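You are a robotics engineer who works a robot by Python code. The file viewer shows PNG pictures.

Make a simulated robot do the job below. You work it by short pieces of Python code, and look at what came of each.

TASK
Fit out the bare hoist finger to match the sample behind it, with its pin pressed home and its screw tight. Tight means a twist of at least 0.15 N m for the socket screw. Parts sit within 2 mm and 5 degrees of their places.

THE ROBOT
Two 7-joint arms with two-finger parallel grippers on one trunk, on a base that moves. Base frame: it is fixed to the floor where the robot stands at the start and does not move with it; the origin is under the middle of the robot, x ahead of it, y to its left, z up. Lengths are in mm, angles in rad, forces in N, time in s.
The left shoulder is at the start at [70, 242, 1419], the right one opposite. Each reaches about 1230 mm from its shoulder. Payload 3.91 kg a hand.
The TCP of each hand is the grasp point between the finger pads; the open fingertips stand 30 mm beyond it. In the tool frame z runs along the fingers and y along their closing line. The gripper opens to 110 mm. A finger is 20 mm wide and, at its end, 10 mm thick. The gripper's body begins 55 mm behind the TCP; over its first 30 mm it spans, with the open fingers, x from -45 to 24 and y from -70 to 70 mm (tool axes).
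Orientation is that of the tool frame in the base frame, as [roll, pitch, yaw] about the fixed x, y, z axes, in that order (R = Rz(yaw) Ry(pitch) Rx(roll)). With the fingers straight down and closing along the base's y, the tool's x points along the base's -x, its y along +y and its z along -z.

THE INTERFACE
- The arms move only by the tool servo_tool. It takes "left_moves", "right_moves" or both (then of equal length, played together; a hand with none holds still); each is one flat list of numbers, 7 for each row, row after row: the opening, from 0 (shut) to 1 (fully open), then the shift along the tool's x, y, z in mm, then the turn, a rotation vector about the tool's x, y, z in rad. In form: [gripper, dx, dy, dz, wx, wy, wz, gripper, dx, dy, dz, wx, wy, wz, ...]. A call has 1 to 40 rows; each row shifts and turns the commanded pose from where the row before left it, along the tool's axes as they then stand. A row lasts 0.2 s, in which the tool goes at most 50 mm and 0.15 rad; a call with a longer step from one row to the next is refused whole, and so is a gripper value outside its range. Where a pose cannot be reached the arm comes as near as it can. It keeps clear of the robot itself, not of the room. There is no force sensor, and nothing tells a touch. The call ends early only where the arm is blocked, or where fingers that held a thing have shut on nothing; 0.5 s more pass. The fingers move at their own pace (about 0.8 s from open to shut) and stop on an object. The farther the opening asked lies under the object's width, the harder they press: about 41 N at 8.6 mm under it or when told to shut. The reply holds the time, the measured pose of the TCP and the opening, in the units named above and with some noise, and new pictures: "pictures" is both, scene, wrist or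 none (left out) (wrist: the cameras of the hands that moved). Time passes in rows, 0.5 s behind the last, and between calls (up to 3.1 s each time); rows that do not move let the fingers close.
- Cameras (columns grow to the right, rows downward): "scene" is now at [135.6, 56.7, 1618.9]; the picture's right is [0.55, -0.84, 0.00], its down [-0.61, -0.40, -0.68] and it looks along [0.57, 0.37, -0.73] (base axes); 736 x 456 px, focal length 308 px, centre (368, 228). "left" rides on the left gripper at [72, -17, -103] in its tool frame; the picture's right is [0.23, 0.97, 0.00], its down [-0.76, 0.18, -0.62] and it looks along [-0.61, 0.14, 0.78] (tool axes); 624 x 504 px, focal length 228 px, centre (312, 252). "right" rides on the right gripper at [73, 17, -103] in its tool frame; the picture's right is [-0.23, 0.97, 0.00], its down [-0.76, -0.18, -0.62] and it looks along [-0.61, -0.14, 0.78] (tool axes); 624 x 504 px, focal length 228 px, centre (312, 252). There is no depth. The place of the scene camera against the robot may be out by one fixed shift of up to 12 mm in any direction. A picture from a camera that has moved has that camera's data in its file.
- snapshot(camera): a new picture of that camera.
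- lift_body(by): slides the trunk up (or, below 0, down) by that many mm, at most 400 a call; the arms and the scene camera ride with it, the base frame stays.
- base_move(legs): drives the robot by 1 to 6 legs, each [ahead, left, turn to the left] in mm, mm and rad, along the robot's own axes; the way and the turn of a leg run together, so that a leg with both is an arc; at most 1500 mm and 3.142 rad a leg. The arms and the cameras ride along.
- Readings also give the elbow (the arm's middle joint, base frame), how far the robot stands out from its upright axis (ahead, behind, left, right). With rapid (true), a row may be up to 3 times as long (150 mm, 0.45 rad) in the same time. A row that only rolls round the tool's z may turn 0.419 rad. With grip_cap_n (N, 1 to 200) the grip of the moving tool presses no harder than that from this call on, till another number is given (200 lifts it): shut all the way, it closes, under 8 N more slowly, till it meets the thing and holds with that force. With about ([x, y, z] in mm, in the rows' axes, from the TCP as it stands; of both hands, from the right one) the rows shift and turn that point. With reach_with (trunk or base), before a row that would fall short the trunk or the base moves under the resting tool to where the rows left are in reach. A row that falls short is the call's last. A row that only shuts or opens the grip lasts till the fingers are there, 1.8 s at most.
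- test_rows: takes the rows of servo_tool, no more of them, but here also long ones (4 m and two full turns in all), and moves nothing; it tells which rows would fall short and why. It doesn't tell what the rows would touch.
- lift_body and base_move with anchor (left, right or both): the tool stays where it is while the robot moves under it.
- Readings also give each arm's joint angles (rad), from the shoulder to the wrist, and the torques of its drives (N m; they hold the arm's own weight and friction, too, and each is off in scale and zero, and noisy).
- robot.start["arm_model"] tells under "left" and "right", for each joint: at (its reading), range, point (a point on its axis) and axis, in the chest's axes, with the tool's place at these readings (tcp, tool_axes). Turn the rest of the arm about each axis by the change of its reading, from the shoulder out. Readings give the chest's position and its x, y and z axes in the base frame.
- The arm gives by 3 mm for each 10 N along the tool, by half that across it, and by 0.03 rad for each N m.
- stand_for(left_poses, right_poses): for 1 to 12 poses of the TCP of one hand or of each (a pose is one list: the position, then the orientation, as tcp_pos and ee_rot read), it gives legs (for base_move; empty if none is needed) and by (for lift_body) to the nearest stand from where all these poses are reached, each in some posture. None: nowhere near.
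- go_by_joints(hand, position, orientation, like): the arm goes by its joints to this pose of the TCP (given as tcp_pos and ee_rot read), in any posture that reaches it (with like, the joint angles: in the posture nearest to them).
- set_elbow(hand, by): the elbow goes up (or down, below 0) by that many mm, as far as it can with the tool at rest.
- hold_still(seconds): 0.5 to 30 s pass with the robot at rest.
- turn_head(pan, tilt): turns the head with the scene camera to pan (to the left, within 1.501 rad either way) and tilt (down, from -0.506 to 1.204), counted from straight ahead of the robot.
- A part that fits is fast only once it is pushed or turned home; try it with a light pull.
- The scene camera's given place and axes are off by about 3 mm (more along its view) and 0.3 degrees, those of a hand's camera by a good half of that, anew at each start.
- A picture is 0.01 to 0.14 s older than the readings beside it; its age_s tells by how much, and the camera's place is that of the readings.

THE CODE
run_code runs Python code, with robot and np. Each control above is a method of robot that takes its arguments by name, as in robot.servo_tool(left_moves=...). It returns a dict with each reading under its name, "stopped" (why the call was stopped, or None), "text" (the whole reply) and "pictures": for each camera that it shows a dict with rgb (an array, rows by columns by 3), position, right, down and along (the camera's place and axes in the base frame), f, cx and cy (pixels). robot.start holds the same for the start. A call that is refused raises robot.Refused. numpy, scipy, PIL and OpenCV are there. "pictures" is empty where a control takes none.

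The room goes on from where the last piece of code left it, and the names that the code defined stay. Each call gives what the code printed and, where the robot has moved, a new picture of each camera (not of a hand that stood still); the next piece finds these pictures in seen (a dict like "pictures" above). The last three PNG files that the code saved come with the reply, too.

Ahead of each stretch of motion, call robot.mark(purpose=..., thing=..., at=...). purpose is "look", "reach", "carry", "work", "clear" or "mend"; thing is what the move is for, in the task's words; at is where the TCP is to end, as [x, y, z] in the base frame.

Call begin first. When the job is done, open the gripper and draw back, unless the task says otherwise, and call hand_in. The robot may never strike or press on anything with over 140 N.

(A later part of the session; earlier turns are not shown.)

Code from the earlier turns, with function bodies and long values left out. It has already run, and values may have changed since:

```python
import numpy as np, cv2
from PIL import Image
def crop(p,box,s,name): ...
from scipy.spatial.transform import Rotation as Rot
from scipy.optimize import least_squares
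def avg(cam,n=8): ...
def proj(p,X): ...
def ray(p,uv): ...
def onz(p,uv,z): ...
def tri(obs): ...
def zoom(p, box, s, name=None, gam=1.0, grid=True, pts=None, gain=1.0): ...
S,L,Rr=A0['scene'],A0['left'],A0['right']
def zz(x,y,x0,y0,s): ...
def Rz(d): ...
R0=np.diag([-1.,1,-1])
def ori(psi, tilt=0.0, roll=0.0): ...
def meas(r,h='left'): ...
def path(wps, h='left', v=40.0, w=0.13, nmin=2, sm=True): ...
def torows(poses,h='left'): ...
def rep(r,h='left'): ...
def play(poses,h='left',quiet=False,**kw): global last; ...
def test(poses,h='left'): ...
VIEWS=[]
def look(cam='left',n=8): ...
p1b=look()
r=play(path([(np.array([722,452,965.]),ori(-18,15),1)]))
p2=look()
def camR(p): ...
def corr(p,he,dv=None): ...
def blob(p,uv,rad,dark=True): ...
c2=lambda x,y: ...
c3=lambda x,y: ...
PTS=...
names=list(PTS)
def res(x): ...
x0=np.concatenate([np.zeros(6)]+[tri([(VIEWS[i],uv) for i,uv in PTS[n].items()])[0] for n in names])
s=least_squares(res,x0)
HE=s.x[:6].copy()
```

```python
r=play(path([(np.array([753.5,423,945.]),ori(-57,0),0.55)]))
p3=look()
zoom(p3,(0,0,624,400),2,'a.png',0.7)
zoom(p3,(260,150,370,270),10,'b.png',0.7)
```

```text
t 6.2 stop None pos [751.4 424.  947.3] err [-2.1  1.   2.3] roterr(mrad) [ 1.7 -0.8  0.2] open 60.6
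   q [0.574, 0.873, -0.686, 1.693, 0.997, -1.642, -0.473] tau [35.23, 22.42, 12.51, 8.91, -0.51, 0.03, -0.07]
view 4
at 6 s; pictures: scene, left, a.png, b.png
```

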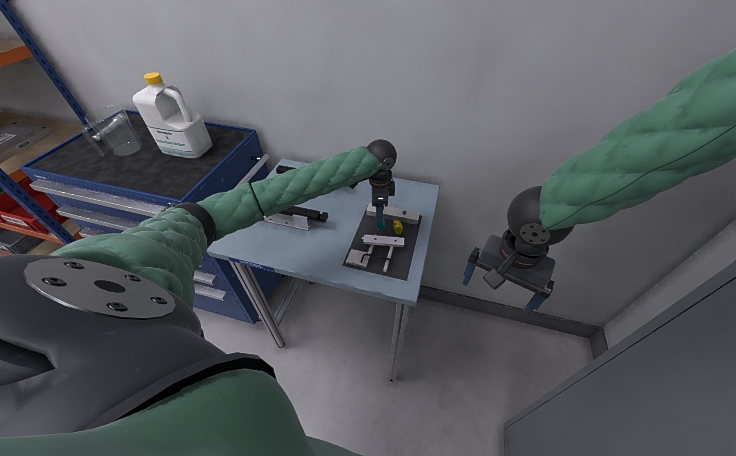

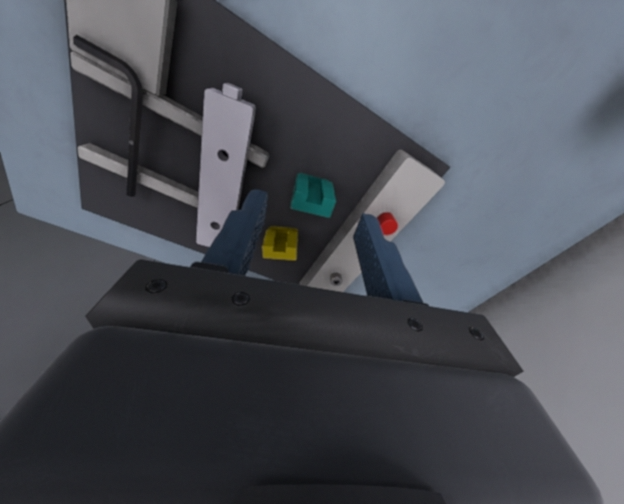

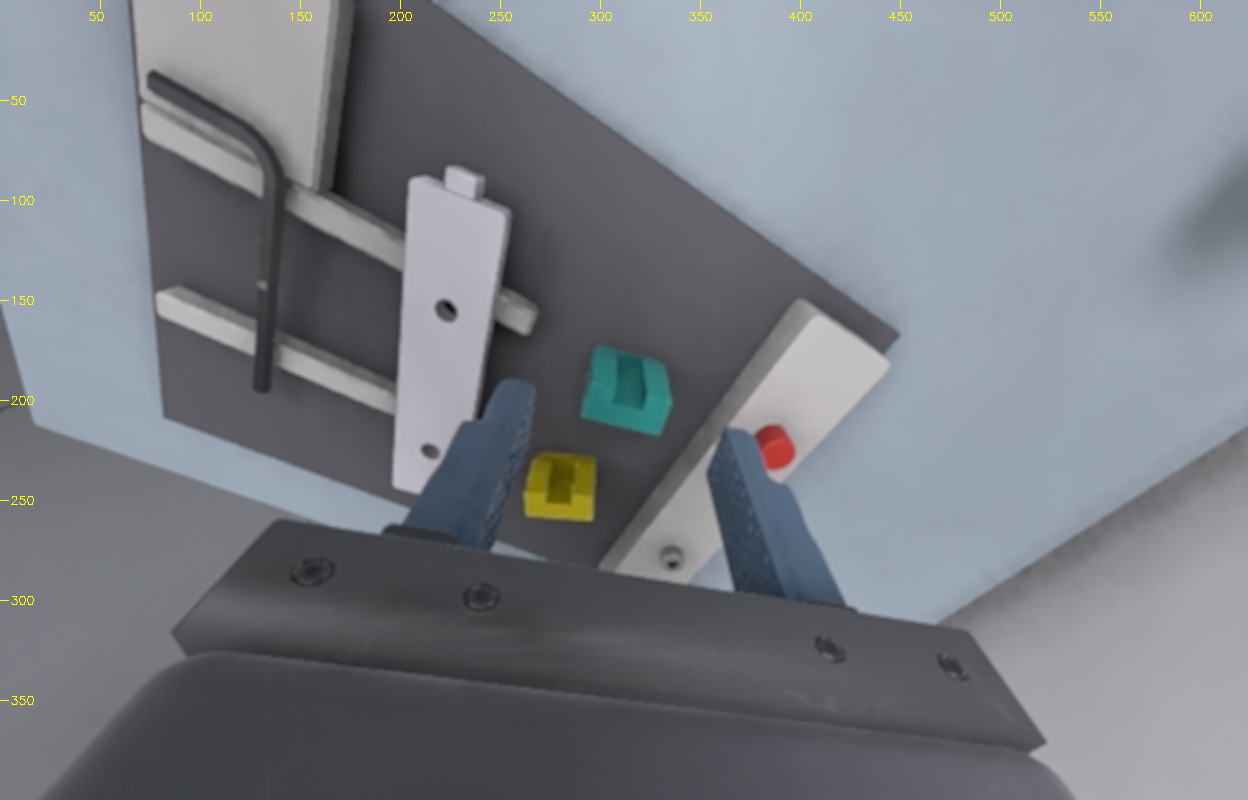

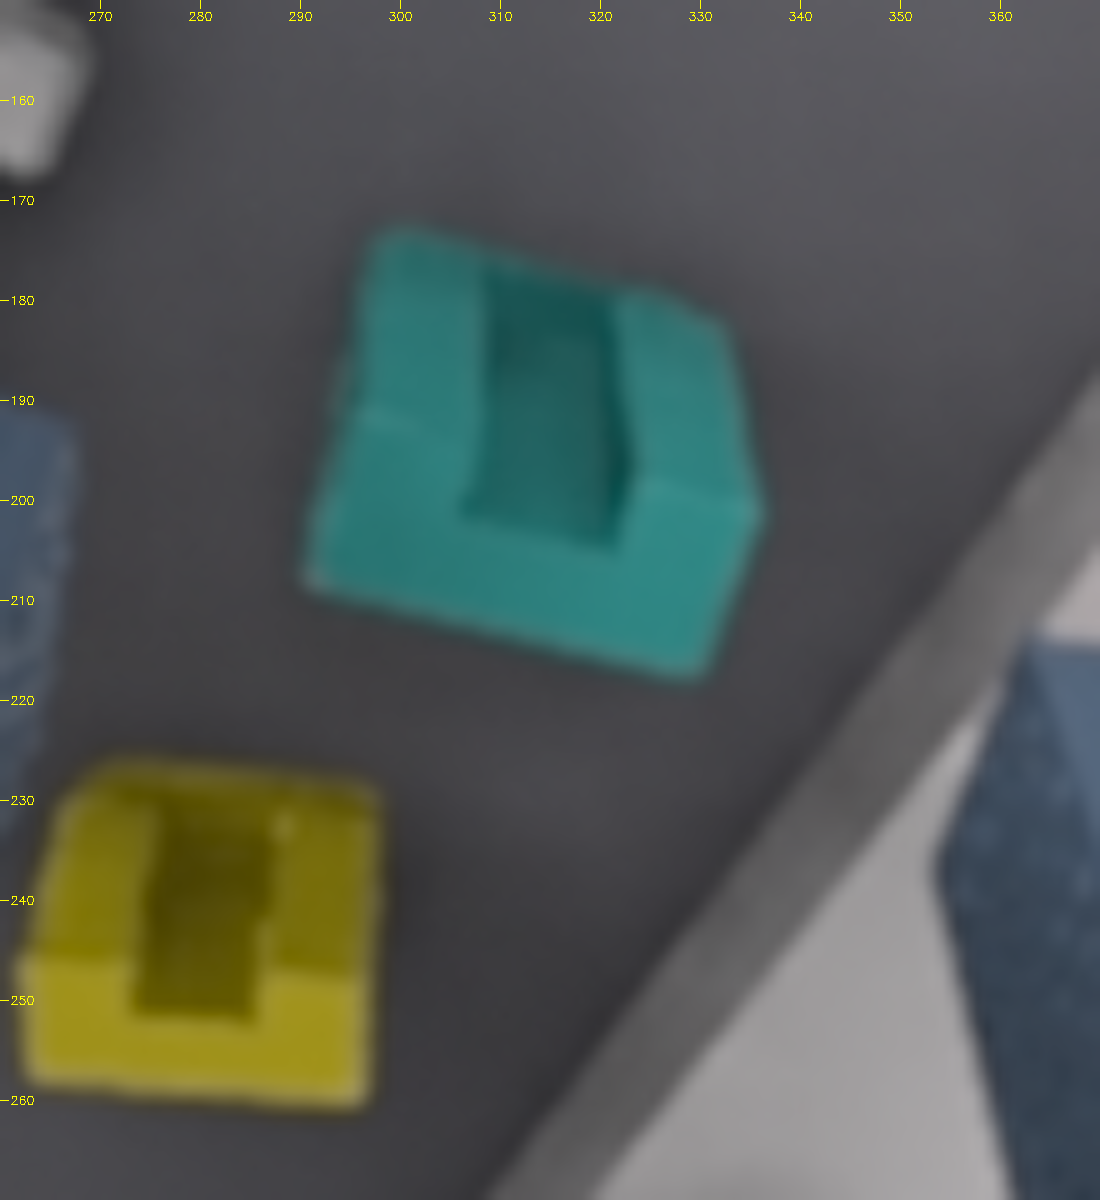

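```python
src=r'''
from scipy.ndimage import map_coordinates, gaussian_filter1d
CAMT=np.array([72.2,-16.8,-103.3])
_M=np.array([[0.227,0.974,-0.001],[-0.7615,0.177,-0.623],[-0.607,0.1425,0.782]]).T
_u,_s,_v=np.linalg.svd(_M);CAMR=_u@_v
def toolpose(p):
    R=camR(p)@CAMR.T;return p['position']-R@CAMT,R
def rz(d):
    c,s=np.cos(np.radians(d)),np.sin(np.radians(d));return np.array([[c,-s,0],[s,c,0],[0,0,1.]])
def loop(pts):
    pts=np.array(pts,float);return list(np.stack([pts,np.roll(pts,-1,0)],1))
def prism_b(prof,b0,b1):
    A=[(a,b0,z) for a,z in prof];B=[(a,b1,z) for a,z in prof]
    return loop(A)+loop(B)+[np.array([x,y],float) for x,y in zip(A,B)]
def prism_z(prof,z0,z1):
    A=[(a,b,z0) for a,b in prof];B=[(a,b,z1) for a,b in prof]
    return loop(A)+loop(B)+[np.array([x,y],float) for x,y in zip(A,B)]
def rect(a0,a1,b0,b1): return [(a0,b0),(a1,b0),(a1,b1),(a0,b1)]
_t=np.arange(16)*np.pi/8
def circ(a,b,z,r):
    r=r/np.cos(np.pi/16);return loop(np.stack([a+r*np.cos(_t),b+r*np.sin(_t),z+0*_t],1))
def boxv(a0,a1,b0,b1,z0,z1): return np.array([(a,b,z) for a in(a0,a1) for b in(b0,b1) for z in(z0,z1)],float)
def cylv(r,z0,z1): return np.array([(r*np.cos(t),r*np.sin(t),z) for t in _t for z in(z0,z1)])
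def m_finger(P,c):
    w,H,e,n,hd,lp,dp,bk=[P['F_'+k] for k in 'w H e n hd lp dp bk'.split()]
    E=prism_b([(-bk,0),(-n,0),(-n,-lp),(-hd,-lp),(-hd,-dp),(hd,-dp),(hd,-lp),(n,-lp),(n,0),(e,0),(e,-H),(-bk,-H)],-w,w)
    E+=circ(-P['F_p'],0,0,P['F_rp'])+circ(-P['F_p']-P['D'],0,0,P['F_rs'])
    So=[boxv(-bk,-hd,-w,w,-H,0),boxv(-bk,-n,-w,w,-lp,0),boxv(-bk,e,-w,w,-H,-dp),boxv(hd,e,-w,w,-H,0),boxv(n,e,-w,w,-lp,0),
        boxv(-92,-36,-w-16,-w+.1,-50,-1.5),boxv(-92,-36,w-.1,w+16,-50,-1.5),boxv(-bk,-bk+72,-w-12,w+12,-50,-H+1)]
    return E,So
def m_tip(P,c):
    w,f,fh,n,zb,a0,a1,zk,zt,a2,g,gd,fw=[P['T_'+k] for k in 'w f fh n zb a0 a1 zk zt a2 g gd fw'.split()]
    E=[]
    for b in(-w,w): E+=loop([(a0,b,zb),(a0,b,zt),(a2,b,zt),(a1,b,zk),(a1,b,zb)])[:-1]+[np.array([(a0,b,zb),(-n,b,zb)]),np.array([(n,b,zb),(a1,b,zb)])]
    for b in(-fw,fw): E+=loop([(-n,b,zb),(-n,b,fh),(-f,b,fh),(-f,b,0),(f,b,0),(f,b,fh),(n,b,fh),(n,b,zb)])[:-1]
    for a,z in[(a2,zt),(a1,zk),(a1,zb)]: E.append(np.array([(a,-w,z),(a,w,z)]))
    for a,z in[(-f,0),(-f,fh),(f,0),(f,fh)]: E.append(np.array([(a,-w+3,z),(a,w-3,z)]))
    for s in(-1,1):
        for z in(zb,zt): E+=[np.array([(a0,s*w,z),(a0,s*g,z)]),np.array([(a0,s*g,z),(a0+gd,s*g,z)])]
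        E.append(np.array([(a0,s*g,zb),(a0,s*g,zt)]))
    E.append(np.array([(a0+gd,-g,zt),(a0+gd,g,zt)]))
    So=[np.array([(a,b,z) for a,z in[(a0+gd,zb),(a0+gd,zt),(a2,zt),(a1,zk),(a1,zb)] for b in(-w,w)]),boxv(a0,a0+gd+1,g,w,zb,zt),boxv(a0,a0+gd+1,-w,-g,zb,zt),boxv(-n,n,-fw,fw,0,zb+1),boxv(-f,f,-fw,fw,0,fh)]
    return E,So
def m_plate(P,c):
    w,t,a1,a0,g,gl,tz=[P['P_'+k] for k in 'w t a1 a0 g gl tz'.split()]
    E=prism_z(rect(a0,a1,-w,w),0,t)+prism_z(rect(a1-2,a1+gl,-g,g),tz,t-tz)+circ(0,0,t,P['P_rp'])+circ(-P['D'],0,t,P['P_rs'])
    return E,[boxv(a0,a1,-w,w,0,t),boxv(a1-2,a1+gl,-g,g,tz,t-tz)]
def m_cyl(r,h,c):
    d=np.hypot(c[0],c[1]);t0=np.arctan2(c[1],c[0]);dt=np.arccos(min(1,r/d))
    E=circ(0,0,0,r)+circ(0,0,h,r)+[np.array([(r*np.cos(t),r*np.sin(t),0),(r*np.cos(t),r*np.sin(t),h)]) for t in(t0-dt,t0+dt)]
    return E,[cylv(r,0,h)]
def m_pin(P,c): return m_cyl(P['N_r'],P['N_h'],c)
def m_scr(P,c): return m_cyl(P['S_r'],P['S_h'],c)
def m_tray(P,c):
    E=loop([(a,b,0) for a,b in rect(0,P['M_a'],P['M_b'],0)]);So=[]
    for k in('B','R1','R2','Q'):
        a0,a1,b0,b1,h=[P[k+'_'+j] for j in 'a0 a1 b0 b1 h'.split()]
        E+=prism_z(rect(a0,a1,b0,b1),0,h)[4:];So.append(boxv(a0,a1,b0,b1,0,h))
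    return E,So
MOD={'finger':m_finger,'tip':m_tip,'plate':m_plate,'pin':m_pin,'scr':m_scr,'tray':m_tray}
def vcam(P,i):
    he=np.array([P['he%d'%k] for k in range(6)]);dv=np.array([P.get('v%d_%d'%(i,k),0.) for k in range(6)])
    p=VIEWS[i]
    if '_R' not in p: p['_R']=camR(p)
    R=p['_R'];Rd=Rot.from_rotvec(dv[3:]*1e-3).as_matrix()
    Rt=Rd@R@CAMR.T;pos0=p['position']+dv[:3]
    Rc=Rd@R@Rot.from_rotvec(he[3:]*1e-3).as_matrix()
    return {'position':pos0+Rd@R@he[:3],'right':Rc[:,0],'down':Rc[:,1],'along':Rc[:,2],'f':p['f']+P['df'],'cx':p['cx'],'cy':p['cy'],'tp':pos0-Rt@CAMT,'tR':Rt}
def opose(P,n,c=None):
    t=np.array([P[n+'_x'],P[n+'_y'],P[n+'_z']]);R=rz(P[n+'_t'])
    if n+'_rx' in P: R=R@Rot.from_rotvec(np.radians([P[n+'_rx'],P[n+'_ry'],0])).as_matrix()
    par=PARENT.get(n)
    if par=='hand': t0,R_=c['tp'],c['tR']@R0
    elif par: t0,R_=opose(P,par,c)
    else: return t,R
    return t0+R_@t,R_@R
def scene(P,i,solids=False):
    c=vcam(P,i);Es=[];So=[];lab=[]
    for kind,n in VIEWS[i]['objs']:
        t,R=opose(P,n,c);E,S_=MOD[kind](P,R.T@(c['position']-t))
        Es.append(np.array(E)@R.T+t)
        if solids: So+=[s@R.T+t for s in S_];lab+=[(n,j) for j in range(len(E))]
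    return c,np.concatenate(Es),So,lab
from scipy.spatial import ConvexHull
def hidden(X,c,So,sh=0.15):
    hid=np.zeros(len(X),bool);D=c-X
    for s in So:
        eq=ConvexHull(s).equations;a=X@eq[:,:3].T+eq[:,3]+sh;b=D@eq[:,:3].T
        with np.errstate(all='ignore'): t=-a/b
        lo=np.maximum(np.where(b<0,t,-np.inf).max(1),0);hi=np.minimum(np.where(b>0,t,np.inf).min(1),1)
        hid|=lo<hi
    return hid
def gripmask(P,i):
    c=vcam(P,i);m=np.zeros((504,624),np.uint8);o=VIEWS[i]['r']['left_opening']/2
    cv2.fillPoly(m,[np.array([(0,410),(86,316),(136,258),(486,313),(524,371),(624,504),(0,504)])],1)
    for s in(-1,1):
        for v in(boxv(-10,10,s*o,s*(o+10),-40,29),boxv(-11,11,s*o,s*(o+16),-50,8),boxv(-14,16,s*o,s*(o+22),-60,-38)):
            cv2.fillConvexPoly(m,cv2.convexHull(np.int32(proj(c,v@c['tR'].T+c['tp']))),1)
    for poly in VIEWS[i].get('mask',[]): cv2.fillPoly(m,[np.int32(poly)],1)
    return cv2.dilate(m,np.ones((5,5),np.uint8))
def measure(P,i,rad=2.5,step=2.5,thr=2.0):
    c,E,So,lab=scene(P,i,True);img=VIEWS[i]['rgbf'];ei=[];ts=[]
    dz=(E-c['position'])@c['along']
    for j in range(len(E)):
        if dz[j].max()<30: continue
        l=np.linalg.norm(np.diff(proj(c,E[j]),axis=0)) if dz[j].min()>30 else 600
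        l3=np.linalg.norm(E[j,1]-E[j,0])
        if l<5:
            if l>1.0 and l3<3.5 or l>3.5: ei.append(j);ts.append(.5)
            continue
        n=int(min(25,max(1,(l-4)//step)));m=2/l
        ei+=[j]*n;ts+=list(m+(1-2*m)*(np.arange(n)+.5)/n)
    ei=np.array(ei);ts=np.array(ts);X=E[ei,0]+ts[:,None]*(E[ei,1]-E[ei,0]);uv=proj(c,X)
    ok=((X-c['position'])@c['along']>30)&(uv[:,0]>5)&(uv[:,0]<619)&(uv[:,1]>5)&(uv[:,1]<499)
    ei,ts,X,uv=ei[ok],ts[ok],X[ok],uv[ok]
    ok=~hidden(X,c['position'],So)&(gripmask(P,i)[uv[:,1].astype(int),uv[:,0].astype(int)]==0)
    ei,ts,X,uv=ei[ok],ts[ok],X[ok],uv[ok]
    d=proj(c,X+1e-3*(E[ei,1]-E[ei,0]))-uv;d/=np.linalg.norm(d,axis=1)[:,None];nn=np.stack([-d[:,1],d[:,0]],1)
    # drop samples with a near-parallel model edge close by
    dd=uv[None]-uv[:,None];pn=np.abs((dd*nn[:,None]).sum(2));pt=np.abs((dd*d[:,None]).sum(2))
    l3=np.linalg.norm(E[ei,1]-E[ei,0],axis=1)
    crowd=((pn<2.2)&(pt<5)&(np.abs(d@d.T)>.95)&(ei[None]!=ei[:,None])&(l3[None]>3.5)&(l3[:,None]>3.5)&(pn>0.02)).any(1)
    ss=np.arange(-rad-2,rad+2.01,.125);Q=uv[:,None]+ss[None,:,None]*nn[:,None]
    prof=0
    for o in(-.7,0,.7):
        Q2=Q+o*d[:,None];prof=prof+np.stack([map_coordinates(img[...,k],[Q2[...,1]-.5,Q2[...,0]-.5],order=1,mode='nearest') for k in range(3)],-1)/3
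    gr=gaussian_filter1d(prof,4,axis=1,order=1,mode='nearest')*8;g=np.sqrt((gr**2).mean(2))
    pk=(g>=np.roll(g,1,1))&(g>=np.roll(g,-1,1))&(np.abs(ss)<=rad)[None]
    k=np.argmax(np.where(pk,g*np.exp(-.5*(ss/rad)**2*2)[None],0),1);ar=np.arange(len(k));k=np.clip(k,1,len(ss)-2)
    g0,g1,g2=g[ar,k-1],g[ar,k],g[ar,k+1];off=ss[k]+.125*.5*(g0-g2)/(g0-2*g1+g2-1e-9)
    ok=pk[ar,k]&(g1>thr)&~crowd
    lum=prof.mean(2);la,lb=lum[ar,np.clip(k-14,0,len(ss)-1)],lum[ar,np.clip(k+14,0,len(ss)-1)]
    return dict(ei=ei[ok],ts=ts[ok],n=nn[ok],uv=(uv+off[:,None]*nn)[ok],w=(1/np.hypot(.25,.8/g1))[ok],sg=((lb-la)/(la+lb+1))[ok],all=uv,lab=lab,off=off[ok])
def vres(P,i,m):
    c,E,_,_=scene(P,i);X=E[m['ei'],0]+m['ts'][:,None]*(E[m['ei'],1]-E[m['ei'],0])
    return ((proj(c,X)-m['uv'])*m['n']).sum(1)+P['bias']*m['sg']
class Tr(dict):
    def __getitem__(s,k): s.used.add(k);return dict.__getitem__(s,k)
    def get(s,k,d=None): s.used.add(k);return dict.get(s,k,d)
def fit(views,free=None,rads=(3,2,1.5),verbose=True):
    global SD,MS
    for rad in rads:
        MS={i:measure(PAR,i,rad) for i in views};used={}
        for i in views:
            t=Tr(PAR);t.used=set();vres(t,i,MS[i]);used[i]=t.used
        ks=[k for k in PAR if PRI[k][1]>0 and any(k in used[i] for i in views) and (free is None or free(k))]
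        Js=[];rs=[];ws=[]
        for i in views:
            r0=vres(PAR,i,MS[i]);J=np.zeros((len(r0),len(ks)))
            for j,k in enumerate(ks):
                if k in used[i]:
                    PAR[k]+=.01;J[:,j]=(vres(PAR,i,MS[i])-r0)/.01;PAR[k]-=.01
            Js.append(J);rs.append(r0);ws.append(MS[i]['w'])
        J=np.concatenate(Js);r0=np.concatenate(rs);w=np.concatenate(ws)
        pw=np.array([1/PRI[k][1]**2 for k in ks]);pr=np.array([PAR[k]-PRI[k][0] for k in ks]);dx=np.zeros(len(ks))
        for it in range(8):
            e=(r0+J@dx)*w;W=.5*w*w/(1+(e/max(1.3,rad*1.5*(.75**it)))**2)
            H=J.T@(J*W[:,None])+np.diag(pw);dx=-np.linalg.solve(H,J.T@(W*r0)+pw*pr)
        for k,d in zip(ks,dx): PAR[k]+=d
        SD.update(zip(ks,np.sqrt(np.diag(np.linalg.inv(H)))))
    if verbose: print('res',{i:(len(MS[i]['w']),round(float(np.median(np.abs(vres(PAR,i,MS[i])))),2)) for i in views})
def setp(k,v,s): PAR[k]=float(v);PRI[k]=(float(v),s)
def setpose(n,x,y,z,t,s=(5,5,5,3),parent=None,tilt=None):
    for k,v,q in zip('xyzt',(x,y,z,t),s): setp(n+'_'+k,v,q)
    if tilt is not None: setp(n+'_rx',0,tilt);setp(n+'_ry',0,tilt)
    PARENT[n]=parent
def addview(i,objs,sp=0.15,sr=0.5):
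    VIEWS[i]['objs']=list(objs)
    for k in range(6): setp('v%d_%d'%(i,k),0,sp if k<3 else sr)
def show(*pre):
    for q in pre: print(' '.join('%s=%.2f(%.2f)'%(k,PAR[k],SD.get(k,0)) for k in PAR if k.startswith(q)))
def over(i,box,s,name,gam=.7,gain=1.):
    a=zoom(VIEWS[i],box,s,None,gam,gain=gain);c,E,So,lab=scene(PAR,i,True)
    X=np.concatenate([e[0]+np.linspace(0,1,int(np.linalg.norm(e[1]-e[0])*(2 if s>4 else .7))+2)[:,None]*(e[1]-e[0]) for e in E])
    X=X[(X-c['position'])@c['along']>30];X=X[~hidden(X,c['position'],So)]
    for u,v in proj(c,X):
        if box[0]<u<box[2] and box[1]<v<box[3]: cv2.circle(a,(int((u-box[0])*s),int((v-box[1])*s)),1 if s>4 else 0,(255,0,255),-1)
    if name: Image.fromarray(a).save(name)
    return a
'''
exec(src)
PAR={};PRI={};PARENT={};SD={}
# coarse point fit first, with the new view
c4=lambda x,y:zz(x,y,260,150,10)
PTS['tA'][4]=c4(345,410);PTS['tB'][4]=c4(300,590);PTS['tC'][4]=c4(768,505);PTS['tD'][4]=c4(703,685)
PTS['pin'][4]=(388,225.5);PTS['scr'][4]=(336.3,280.7);PTS['ph_pin'][4]=blob(p3,(223,155),9);PTS['ph_scr'][4]=blob(p3,(215,225.5),6.5);PTS['matc'][4]=(450.5,167)
PTS['blk1']={2:(170,148),3:(364,209),4:(404,154)};PTS['blk2']={2:(176,190),3:(371,236),4:(445,182)};PTS['blk3']={3:(222,246),0:(118,232.5)}
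PTS['matn']={0:(31,96.7),4:(81.5,208)}
PTS['r1e']={3:zz(975,792,140,45,8),4:(264.5,168)}
PTS['r2s']={0:zz(68,135,60,85,8),4:(79,156)}
PTS['pc']={3:zz(56,893,140,45,8),4:(196.5,244)};PTS['pd']={3:zz(1196,497,140,45,8),4:(253,107)}
names=list(PTS)
def res(x):
    he=x[:6];o=[he[:3]/2.,he[3:]/3.5]
    cs={i:corr(VIEWS[i],he) for i in (0,2,3,4)}
    for j,n in enumerate(names):
        for i,uv in PTS[n].items(): o.append((proj(cs[i],x[6+3*j:9+3*j])-uv)/0.4)
    return np.concatenate(o)
x0=np.concatenate([np.zeros(6)]+[tri([(VIEWS[i],uv) for i,uv in PTS[n].items()])[0] for n in names])
s=least_squares(res,x0,loss='soft_l1');print(s.x[:6],s.cost)
HE=s.x[:6].copy();XP={n:s.x[6+3*j:9+3*j] for j,n in enumerate(names)}
for n in names: print(n,XP[n],rz(-72.8).T@(XP[n]-XP['matc']),[np.round(proj(corr(VIEWS[i],HE),XP[n])-uv,1) for i,uv in PTS[n].items()])
c=corr(L,HE)
for uv in [zz(730,73,60,85,8),zz(855,383,60,85,8),zz(388,103,60,85,8),zz(120,125,60,85,8)]: print(rz(-72.8).T@(onz(c,uv,865)-XP['matc']))
```

```text
[-0.558 -1.616  0.502  4.791  0.505  0.406] 61.57373987246212
tA [737.053 422.712 897.364] [  64.285 -113.376   46.999] [array([-0.4, -0.1]), array([ 0.4, -0.1]), array([1.3, 0. ])]
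tB [744.121 410.863 897.89 ] [  77.695 -110.127   47.525] [array([-0.2, -0.3]), array([-0.1,  1.1]), array([ 1.6, -0.5])]
tC [762.204 438.704 897.397] [ 56.446 -84.621  47.032] [array([ 0.3, -0. ]), array([-0.2,  0.7]), array([-0.5, -0.1])]
tD [769.947 425.127 897.107] [ 71.705 -81.239  46.742] [array([0.6, 0.2]), array([-0.9,  0.3]), array([-1.1, -0.2])]
pin [813.465 452.68  887.882] [ 58.254 -31.519  37.517] [array([-0.3, -0.2]), array([ 0.8, -0.2]), array([0.1, 0.2])]
scr [838.437 376.18  881.843] [138.716 -30.286  31.478] [array([-0. , -0.1]), array([ 0.5, -0. ]), array([-0.1,  0.2])]
ph_pin [687.007 395.976 873.696] [  75.027 -169.089   23.331] [array([ 0.1, -0.1]), array([-0.1,  0.1]), array([ 0. , -0.1])]
ph_scr [715.412 338.717 874.037] [ 138.125 -158.886   23.672] [array([-0. , -0.1]), array([-0.2,  0.2]), array([ 0.1, -0.3])]
f_pin [642.015 640.892 904.141] [-172.241 -139.645   53.776] [array([ 0., -0.]), array([-0.,  0.])]
f_scr [622.944 702.319 904.17 ] [-236.56  -139.7     53.805] [array([ 0., -0.]), array([-0.,  0.])]
f_end [676.711 576.719 903.96 ] [-100.678 -125.478   53.595] [array([ 0.1, -0.1]), array([-0.,  0.]), array([-0., -0.])]
s_pin [832.588 700.261 927.557] [-172.6     59.96    77.192] [array([0. , 0.2]), array([-0.1,  0.3]), array([ 0. , -0.3])]
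s_end [841.736 628.064 884.058] [-100.927   47.35    33.693] [array([0. , 0.1]), array([-0.1,  0. ]), array([ 0. , -0.1])]
b1 [596.771 698.166 856.661] [-240.333 -165.93     6.296] [array([ 0. , -0.2]), array([-0.,  0.])]
matc [826.348 517.649 850.365] [0. 0. 0.] [array([0.1, 0.1]), array([0.5, 0. ]), array([-0.4,  0.1])]
blk1 [787.51  494.235 854.157] [ 10.882 -44.025   3.792] [array([0.1, 6.4]), array([-2. , -6.7]), array([ 0.1, -0. ])]
blk2 [819.946 505.185 873.642] [10.014 -9.801 23.277] [array([-0.1, -0.3]), array([-0.1,  0.1]), array([ 0.2, -0.1])]
blk3 [836.773 322.063 871.542] [189.921 -47.878  21.177] [array([-0.2,  0.1]), array([ 0.3, -0.1])]
matn [618.161 245.491 851.117] [ 198.424 -279.357    0.751] [array([-0.2,  0.1]), array([ 0.1, -0.2])]
r1e [715.174 405.674 861.092] [  74.091 -139.314   10.727] [array([ 0.2, -0.1]), array([-0.1,  0.2])]
r2s [608.576 308.896 862.957] [ 135.02  -269.763   12.592] [array([ 0.4, -0.1]), array([-0.1,  0.2])]
pc [714.129 307.404 873.029] [ 167.659 -169.372   22.664] [array([-0.3,  0.2]), array([ 0.2, -0.6])]
pd [684.005 436.425 875.916] [  35.499 -159.996   25.55 ] [array([ 0.4, -0.1]), array([-0.2,  0.2])]
[   7.582 -270.388   14.635]
[   8.396 -219.666   14.635]
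[  72.119 -270.335   14.635]
[ 123.277 -270.514   14.635]
at 6 s; pictures: none, as the robot has not moved
```

```python
for k in range(6): setp('he%d'%k,0,2. if k<3 else 3.5);PAR['he%d'%k]=HE[k]
setp('df',0,0.05);setp('bias',0,0.5);setp('D',64.2,2)
for k,v in dict(w=14.3,H=20,e=20,n=6,hd=10,lp=5,dp=10,bk=225,p=51.5,rp=3.2,rs=3.2).items(): setp('F_'+k,v,2.5)
for k,v in dict(w=14.3,f=9,fh=4,n=5,zb=10,a0=-12,a1=12,zk=22,zt=47,a2=2.5,g=5.7,gd=6.5,fw=14).items(): setp('T_'+k,v,2.)
for k,v in dict(w=14.3,t=10,a1=39,a0=-92,g=5,gl=6,tz=.5,rp=3.4,rs=3.4).items(): setp('P_'+k,v,2.)
for k,v in dict(N_r=6.5,N_h=12,S_r=5,S_h=6,M_a=199,M_b=-279.5,B_a0=10,B_a1=190,B_b0=-48,B_b1=-10,B_h=24,R1_a0=64,R1_a1=74,R1_b0=-270,R1_b1=-140,R1_h=12,R2_a0=125,R2_a1=135,R2_b0=-270,R2_b1=-140,R2_h=12,Q_a0=9,Q_a1=63,Q_b0=-270,Q_b1=-219,Q_h=12).items(): setp(k,v,3.)
fo=XP['f_pin']+rz(-72.8)@np.array([51.5,0,0])
setpose('fb',*fo,-72.8);setpose('fs',0,200,0,0,s=(3,3,0.01,1),parent='fb')
setpose('tray',*XP['matc'],-72.8)
setpose('tip0',72.3,-96.0,0,15.2,s=(3,3,0.01,3),parent='tray')
setpose('pl0',75,-169.1,12.5,189.2,s=(3,3,2,3),parent='tray')
setpose('pin0',58.3,-31,25,0,s=(3,3,2,0),parent='tray');setpose('scr0',138.7,-30.3,25,0,s=(3,3,2,0),parent='tray')
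setpose('tipS',0,0,-10,0,s=(.5,.5,1,.01),parent='fs');setpose('plS',-51.5,0,0,0,s=(1,.5,.2,.01),parent='fs')
setpose('pinS',0,0,10,0,s=(.3,.3,2,0),parent='plS');setpose('scrS',-64.2,0,10,0,s=(1,.3,2,0),parent='plS')
STATIC=[('finger','fb'),('finger','fs'),('tray','tray'),('tip','tipS'),('plate','plS'),('pin','pinS'),('scr','scrS')]
OB=STATIC+[('tip','tip0'),('plate','pl0'),('pin','pin0'),('scr','scr0')]
for i in (0,2,3,4): addview(i,OB)
import time;t0=time.time()
fit([0,2,3,4],rads=(4,3,2.5,2,1.5));print(time.time()-t0)
show('he','df','bias','D','F_','T_','P_','N_','S_','M_','B_','R','Q_','fb','fs','tray','tip','pl','pin','scr','v')
over(2,(0,0,624,330),2,'a.png');over(3,(0,0,624,330),2,'b.png');over(4,(0,0,624,330),2,'c.png');
```

```text
res {0: (426, 0.1), 2: (567, 0.14), 3: (639, 0.09), 4: (385, 0.09)}
5.5234150886535645
he0=-0.25(0.46) he1=-1.67(0.66) he2=1.18(0.53) he3=4.58(0.59) he4=-0.90(0.81) he5=0.06(0.87)
df=-0.01(0.05)
bias=-0.98(0.06)
D=63.94(0.12)
F_w=14.99(0.03) F_H=19.98(0.08) F_e=20.73(0.48) F_n=6.64(0.50) F_hd=9.36(0.57) F_lp=5.70(0.23) F_dp=10.52(0.10) F_bk=225.00(2.50) F_p=51.31(0.49) F_rp=4.30(0.09) F_rs=4.20(0.09)
T_w=14.72(0.05) T_f=9.55(0.44) T_fh=1.66(0.40) T_n=7.44(0.25) T_zb=13.16(0.23) T_a0=-13.03(0.24) T_a1=12.57(0.27) T_zk=23.78(0.49) T_zt=47.41(0.20) T_a2=1.45(0.25) T_g=5.72(0.04) T_gd=6.36(0.14) T_fw=13.14(0.12)
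P_w=15.02(0.05) P_t=10.06(0.12) P_a1=37.09(0.10) P_a0=-89.86(0.19) P_g=4.43(0.06) P_gl=6.09(0.08) P_tz=0.05(0.22) P_rp=4.26(0.05) P_rs=4.39(0.07)
N_r=7.68(0.05) N_h=13.05(0.17)
S_r=6.53(0.07) S_h=6.84(0.16)
M_a=200.60(0.27) M_b=-280.48(0.42)
B_a0=9.62(0.10) B_a1=189.65(0.41) B_b0=-50.28(0.33) B_b1=-10.29(0.36) B_h=23.47(0.24)
R1_a0=63.53(0.17) R1_a1=72.99(0.17) R1_b0=-268.96(0.45) R1_b1=-141.64(0.36) R1_h=13.76(0.32) R2_a0=125.73(0.39) R2_a1=135.60(0.42) R2_b0=-269.72(0.54) R2_b1=-141.66(0.49) R2_h=12.60(0.50)
Q_a0=10.63(0.23) Q_a1=63.44(0.26) Q_b0=-270.58(0.42) Q_b1=-220.47(0.39) Q_h=11.54(0.22)
fb_x=657.43(0.29) fb_y=591.85(0.67) fb_z=904.09(0.90) fb_t=-72.83(0.07)
fs_x=0.08(0.18) fs_y=200.28(0.30) fs_z=0.00(0.01) fs_t=0.19(0.09)
tray_x=827.14(0.46) tray_y=518.11(0.58) tray_z=850.52(0.93) tray_t=-72.83(0.07)
tip0_x=73.11(0.25) tip0_y=-97.04(0.33) tip0_z=0.00(0.01) tip0_t=14.10(0.19) tipS_x=-0.09(0.43) tipS_y=-0.17(0.37) tipS_z=-12.98(0.26) tipS_t=-0.00(0.01)
pl0_x=75.22(0.14) pl0_y=-169.36(0.35) pl0_z=13.61(0.22) pl0_t=189.19(0.05) plS_x=-51.31(0.50) plS_y=-0.07(0.25) plS_z=0.03(0.13) plS_t=-0.00(0.01)
pin0_x=60.10(0.21) pin0_y=-30.23(0.40) pin0_z=23.22(0.34) pin0_t=0.00(0.00) pinS_x=0.07(0.24) pinS_y=0.02(0.24) pinS_z=10.19(0.21) pinS_t=0.00(0.00)
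scr0_x=140.14(0.35) scr0_y=-30.07(0.40) scr0_z=23.32(0.33) scr0_t=0.00(0.00) scrS_x=-64.31(0.38) scrS_y=-0.06(0.27) scrS_z=10.20(0.25) scrS_t=0.00(0.00)
v0_0=-0.04(0.15) v0_1=-0.05(0.14) v0_2=0.00(0.14) v0_3=0.20(0.41) v0_4=0.02(0.44) v0_5=0.05(0.35) v2_0=-0.00(0.14) v2_1=-0.02(0.13) v2_2=0.03(0.12) v2_3=-0.06(0.42) v2_4=0.40(0.40) v2_5=-0.87(0.36) v3_0=0.04(0.12) v3_1=0.03(0.12) v3_2=0.16(0.11) v3_3=-0.80(0.36) v3_4=-0.41(0.40) v3_5=0.90(0.34) v4_0=0.00(0.14) v4_1=0.04(0.14) v4_2=-0.19(0.12) v4_3=0.54(0.42) v4_4=-0.26(0.46) v4_5=-0.31(0.38)
at 6 s; pictures: a.png, b.png, c.png
```

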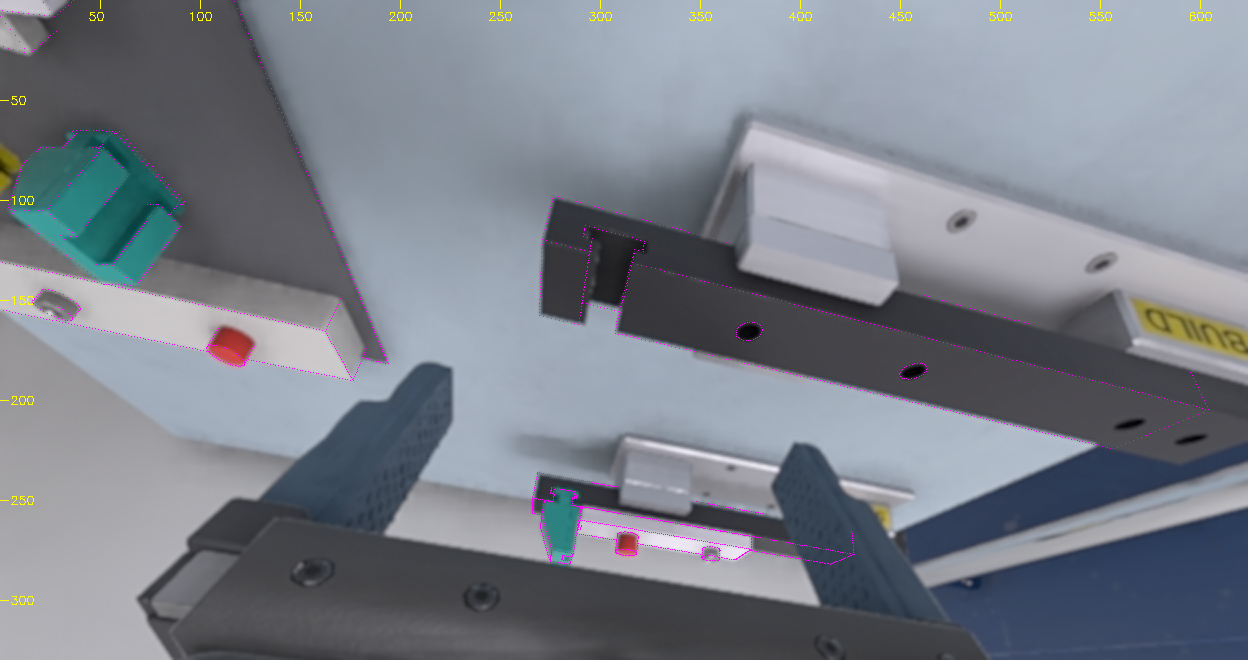

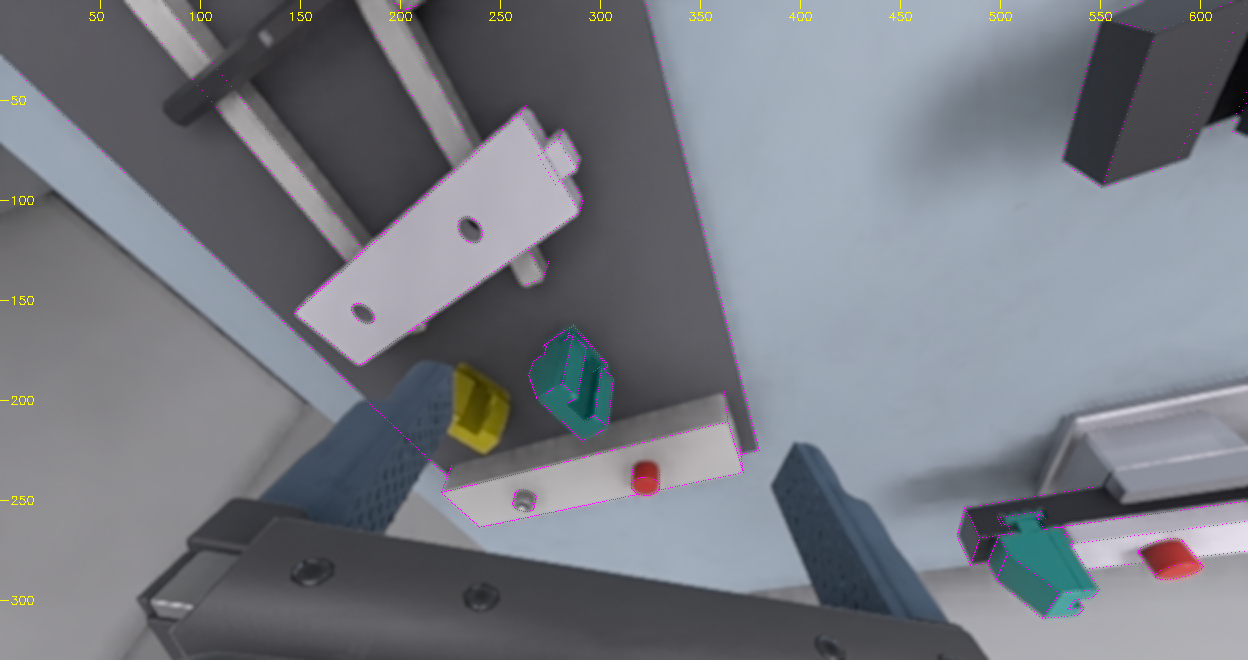

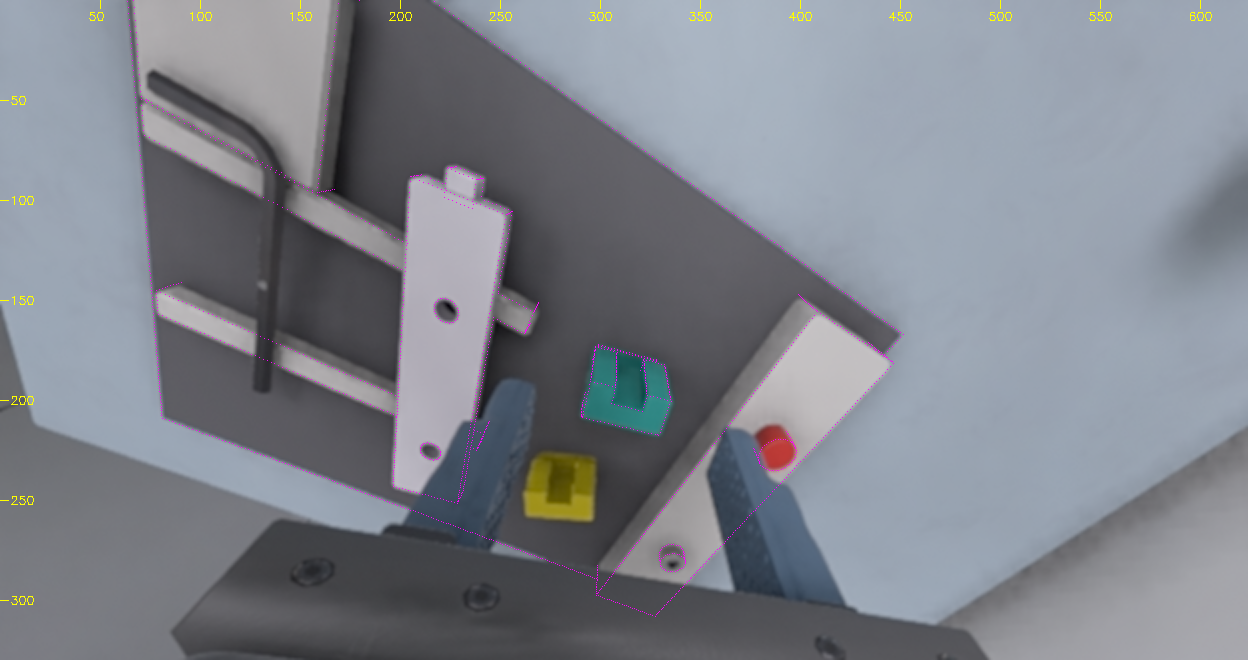

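```python
src=src.replace("img=VIEWS[i]['rgbf'];","img=(VIEWS[i]['rgbf']/255)**2.2;")
src=src.replace("ok=pk[ar,k]&(g1>thr)&~crowd","g1=g1*255/2.2*np.maximum(prof[ar,k].mean(1),.004)**(1/2.2-1);ok=pk[ar,k]&(g1>thr)&~crowd")
exec(src)
for k,v in dict(n=5.7,hd=10,lp=5.5,dp=10.5,bk=260,p=50.5,e=21.5).items(): setp('F_'+k,v,1.5)
setp('F_bk',260,0)
fo=np.array([PAR['fb_x'],PAR['fb_y'],0])-0.8*rz(-72.8)[:,0];PAR['fb_x'],PAR['fb_y']=fo[:2];setp('plS_x',-50.5,1)
for k,v in dict(f=9,fh=3.6,n=4.7,zb=10,a0=-13,a1=13,fw=14.7).items(): setp('T_'+k,v,1.)
setp('tipS_z',-10,1)
fit([0,2,3,4],rads=(1.5,1.5,1.2,1.2))
show('he','df','bias','D','F_','T_','P_','N_','S_','M_','B_','fb','fs','tray','tip','pl')
over(2,(262,90,342,175),12,'a.png',gain=2.5);over(2,(0,55,100,150),11,'b.png');over(3,(475,235,570,315),13,'c.png');
```

```text
res {0: (425, 0.11), 2: (542, 0.17), 3: (626, 0.1), 4: (379, 0.1)}
he0=-0.06(0.45) he1=-2.19(0.65) he2=1.34(0.52) he3=3.93(0.60) he4=-0.37(0.80) he5=-0.13(0.82)
df=-0.02(0.05)
bias=-0.50(0.13)
D=63.97(0.13)
F_w=14.95(0.03) F_H=19.83(0.07) F_e=20.82(0.27) F_n=6.60(0.33) F_hd=9.36(0.32) F_lp=5.69(0.26) F_dp=10.51(0.10) F_bk=260.00(2.50) F_p=51.15(0.25) F_rp=4.13(0.08) F_rs=4.08(0.08)
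T_w=14.69(0.04) T_f=7.99(0.36) T_fh=4.01(0.35) T_n=4.87(0.36) T_zb=10.08(0.33) T_a0=-12.85(0.29) T_a1=12.78(0.31) T_zk=23.50(0.52) T_zt=47.54(0.21) T_a2=1.55(0.29) T_g=5.82(0.04) T_gd=6.30(0.14) T_fw=14.13(0.17)
P_w=15.04(0.05) P_t=10.15(0.13) P_a1=37.09(0.10) P_a0=-89.88(0.19) P_g=4.42(0.07) P_gl=6.31(0.08) P_tz=0.27(0.23) P_rp=4.26(0.05) P_rs=4.40(0.07)
N_r=7.85(0.05) N_h=13.37(0.17)
S_r=6.59(0.07) S_h=6.84(0.16)
M_a=200.73(0.27) M_b=-280.70(0.42)
B_a0=9.79(0.09) B_a1=189.65(0.41) B_b0=-50.44(0.34) B_b1=-10.44(0.37) B_h=23.67(0.24)
fb_x=657.28(0.25) fb_y=592.13(0.62) fb_z=903.68(0.88) fb_t=-72.80(0.07)
fs_x=-0.08(0.17) fs_y=200.46(0.29) fs_z=-0.00(0.01) fs_t=0.19(0.09)
tray_x=827.31(0.45) tray_y=518.49(0.56) tray_z=849.87(0.90) tray_t=-72.81(0.07)
tip0_x=73.01(0.28) tip0_y=-97.16(0.34) tip0_z=0.00(0.01) tip0_t=13.86(0.20) tipS_x=-0.33(0.34) tipS_y=-0.03(0.34) tipS_z=-12.26(0.28) tipS_t=-0.00(0.01)
pl0_x=75.24(0.14) pl0_y=-169.56(0.35) pl0_z=13.64(0.23) pl0_t=189.19(0.05) plS_x=-51.09(0.34) plS_y=-0.14(0.24) plS_z=-0.01(0.14) plS_t=-0.00(0.01)
at 6 s; pictures: a.png, b.png, c.png
```

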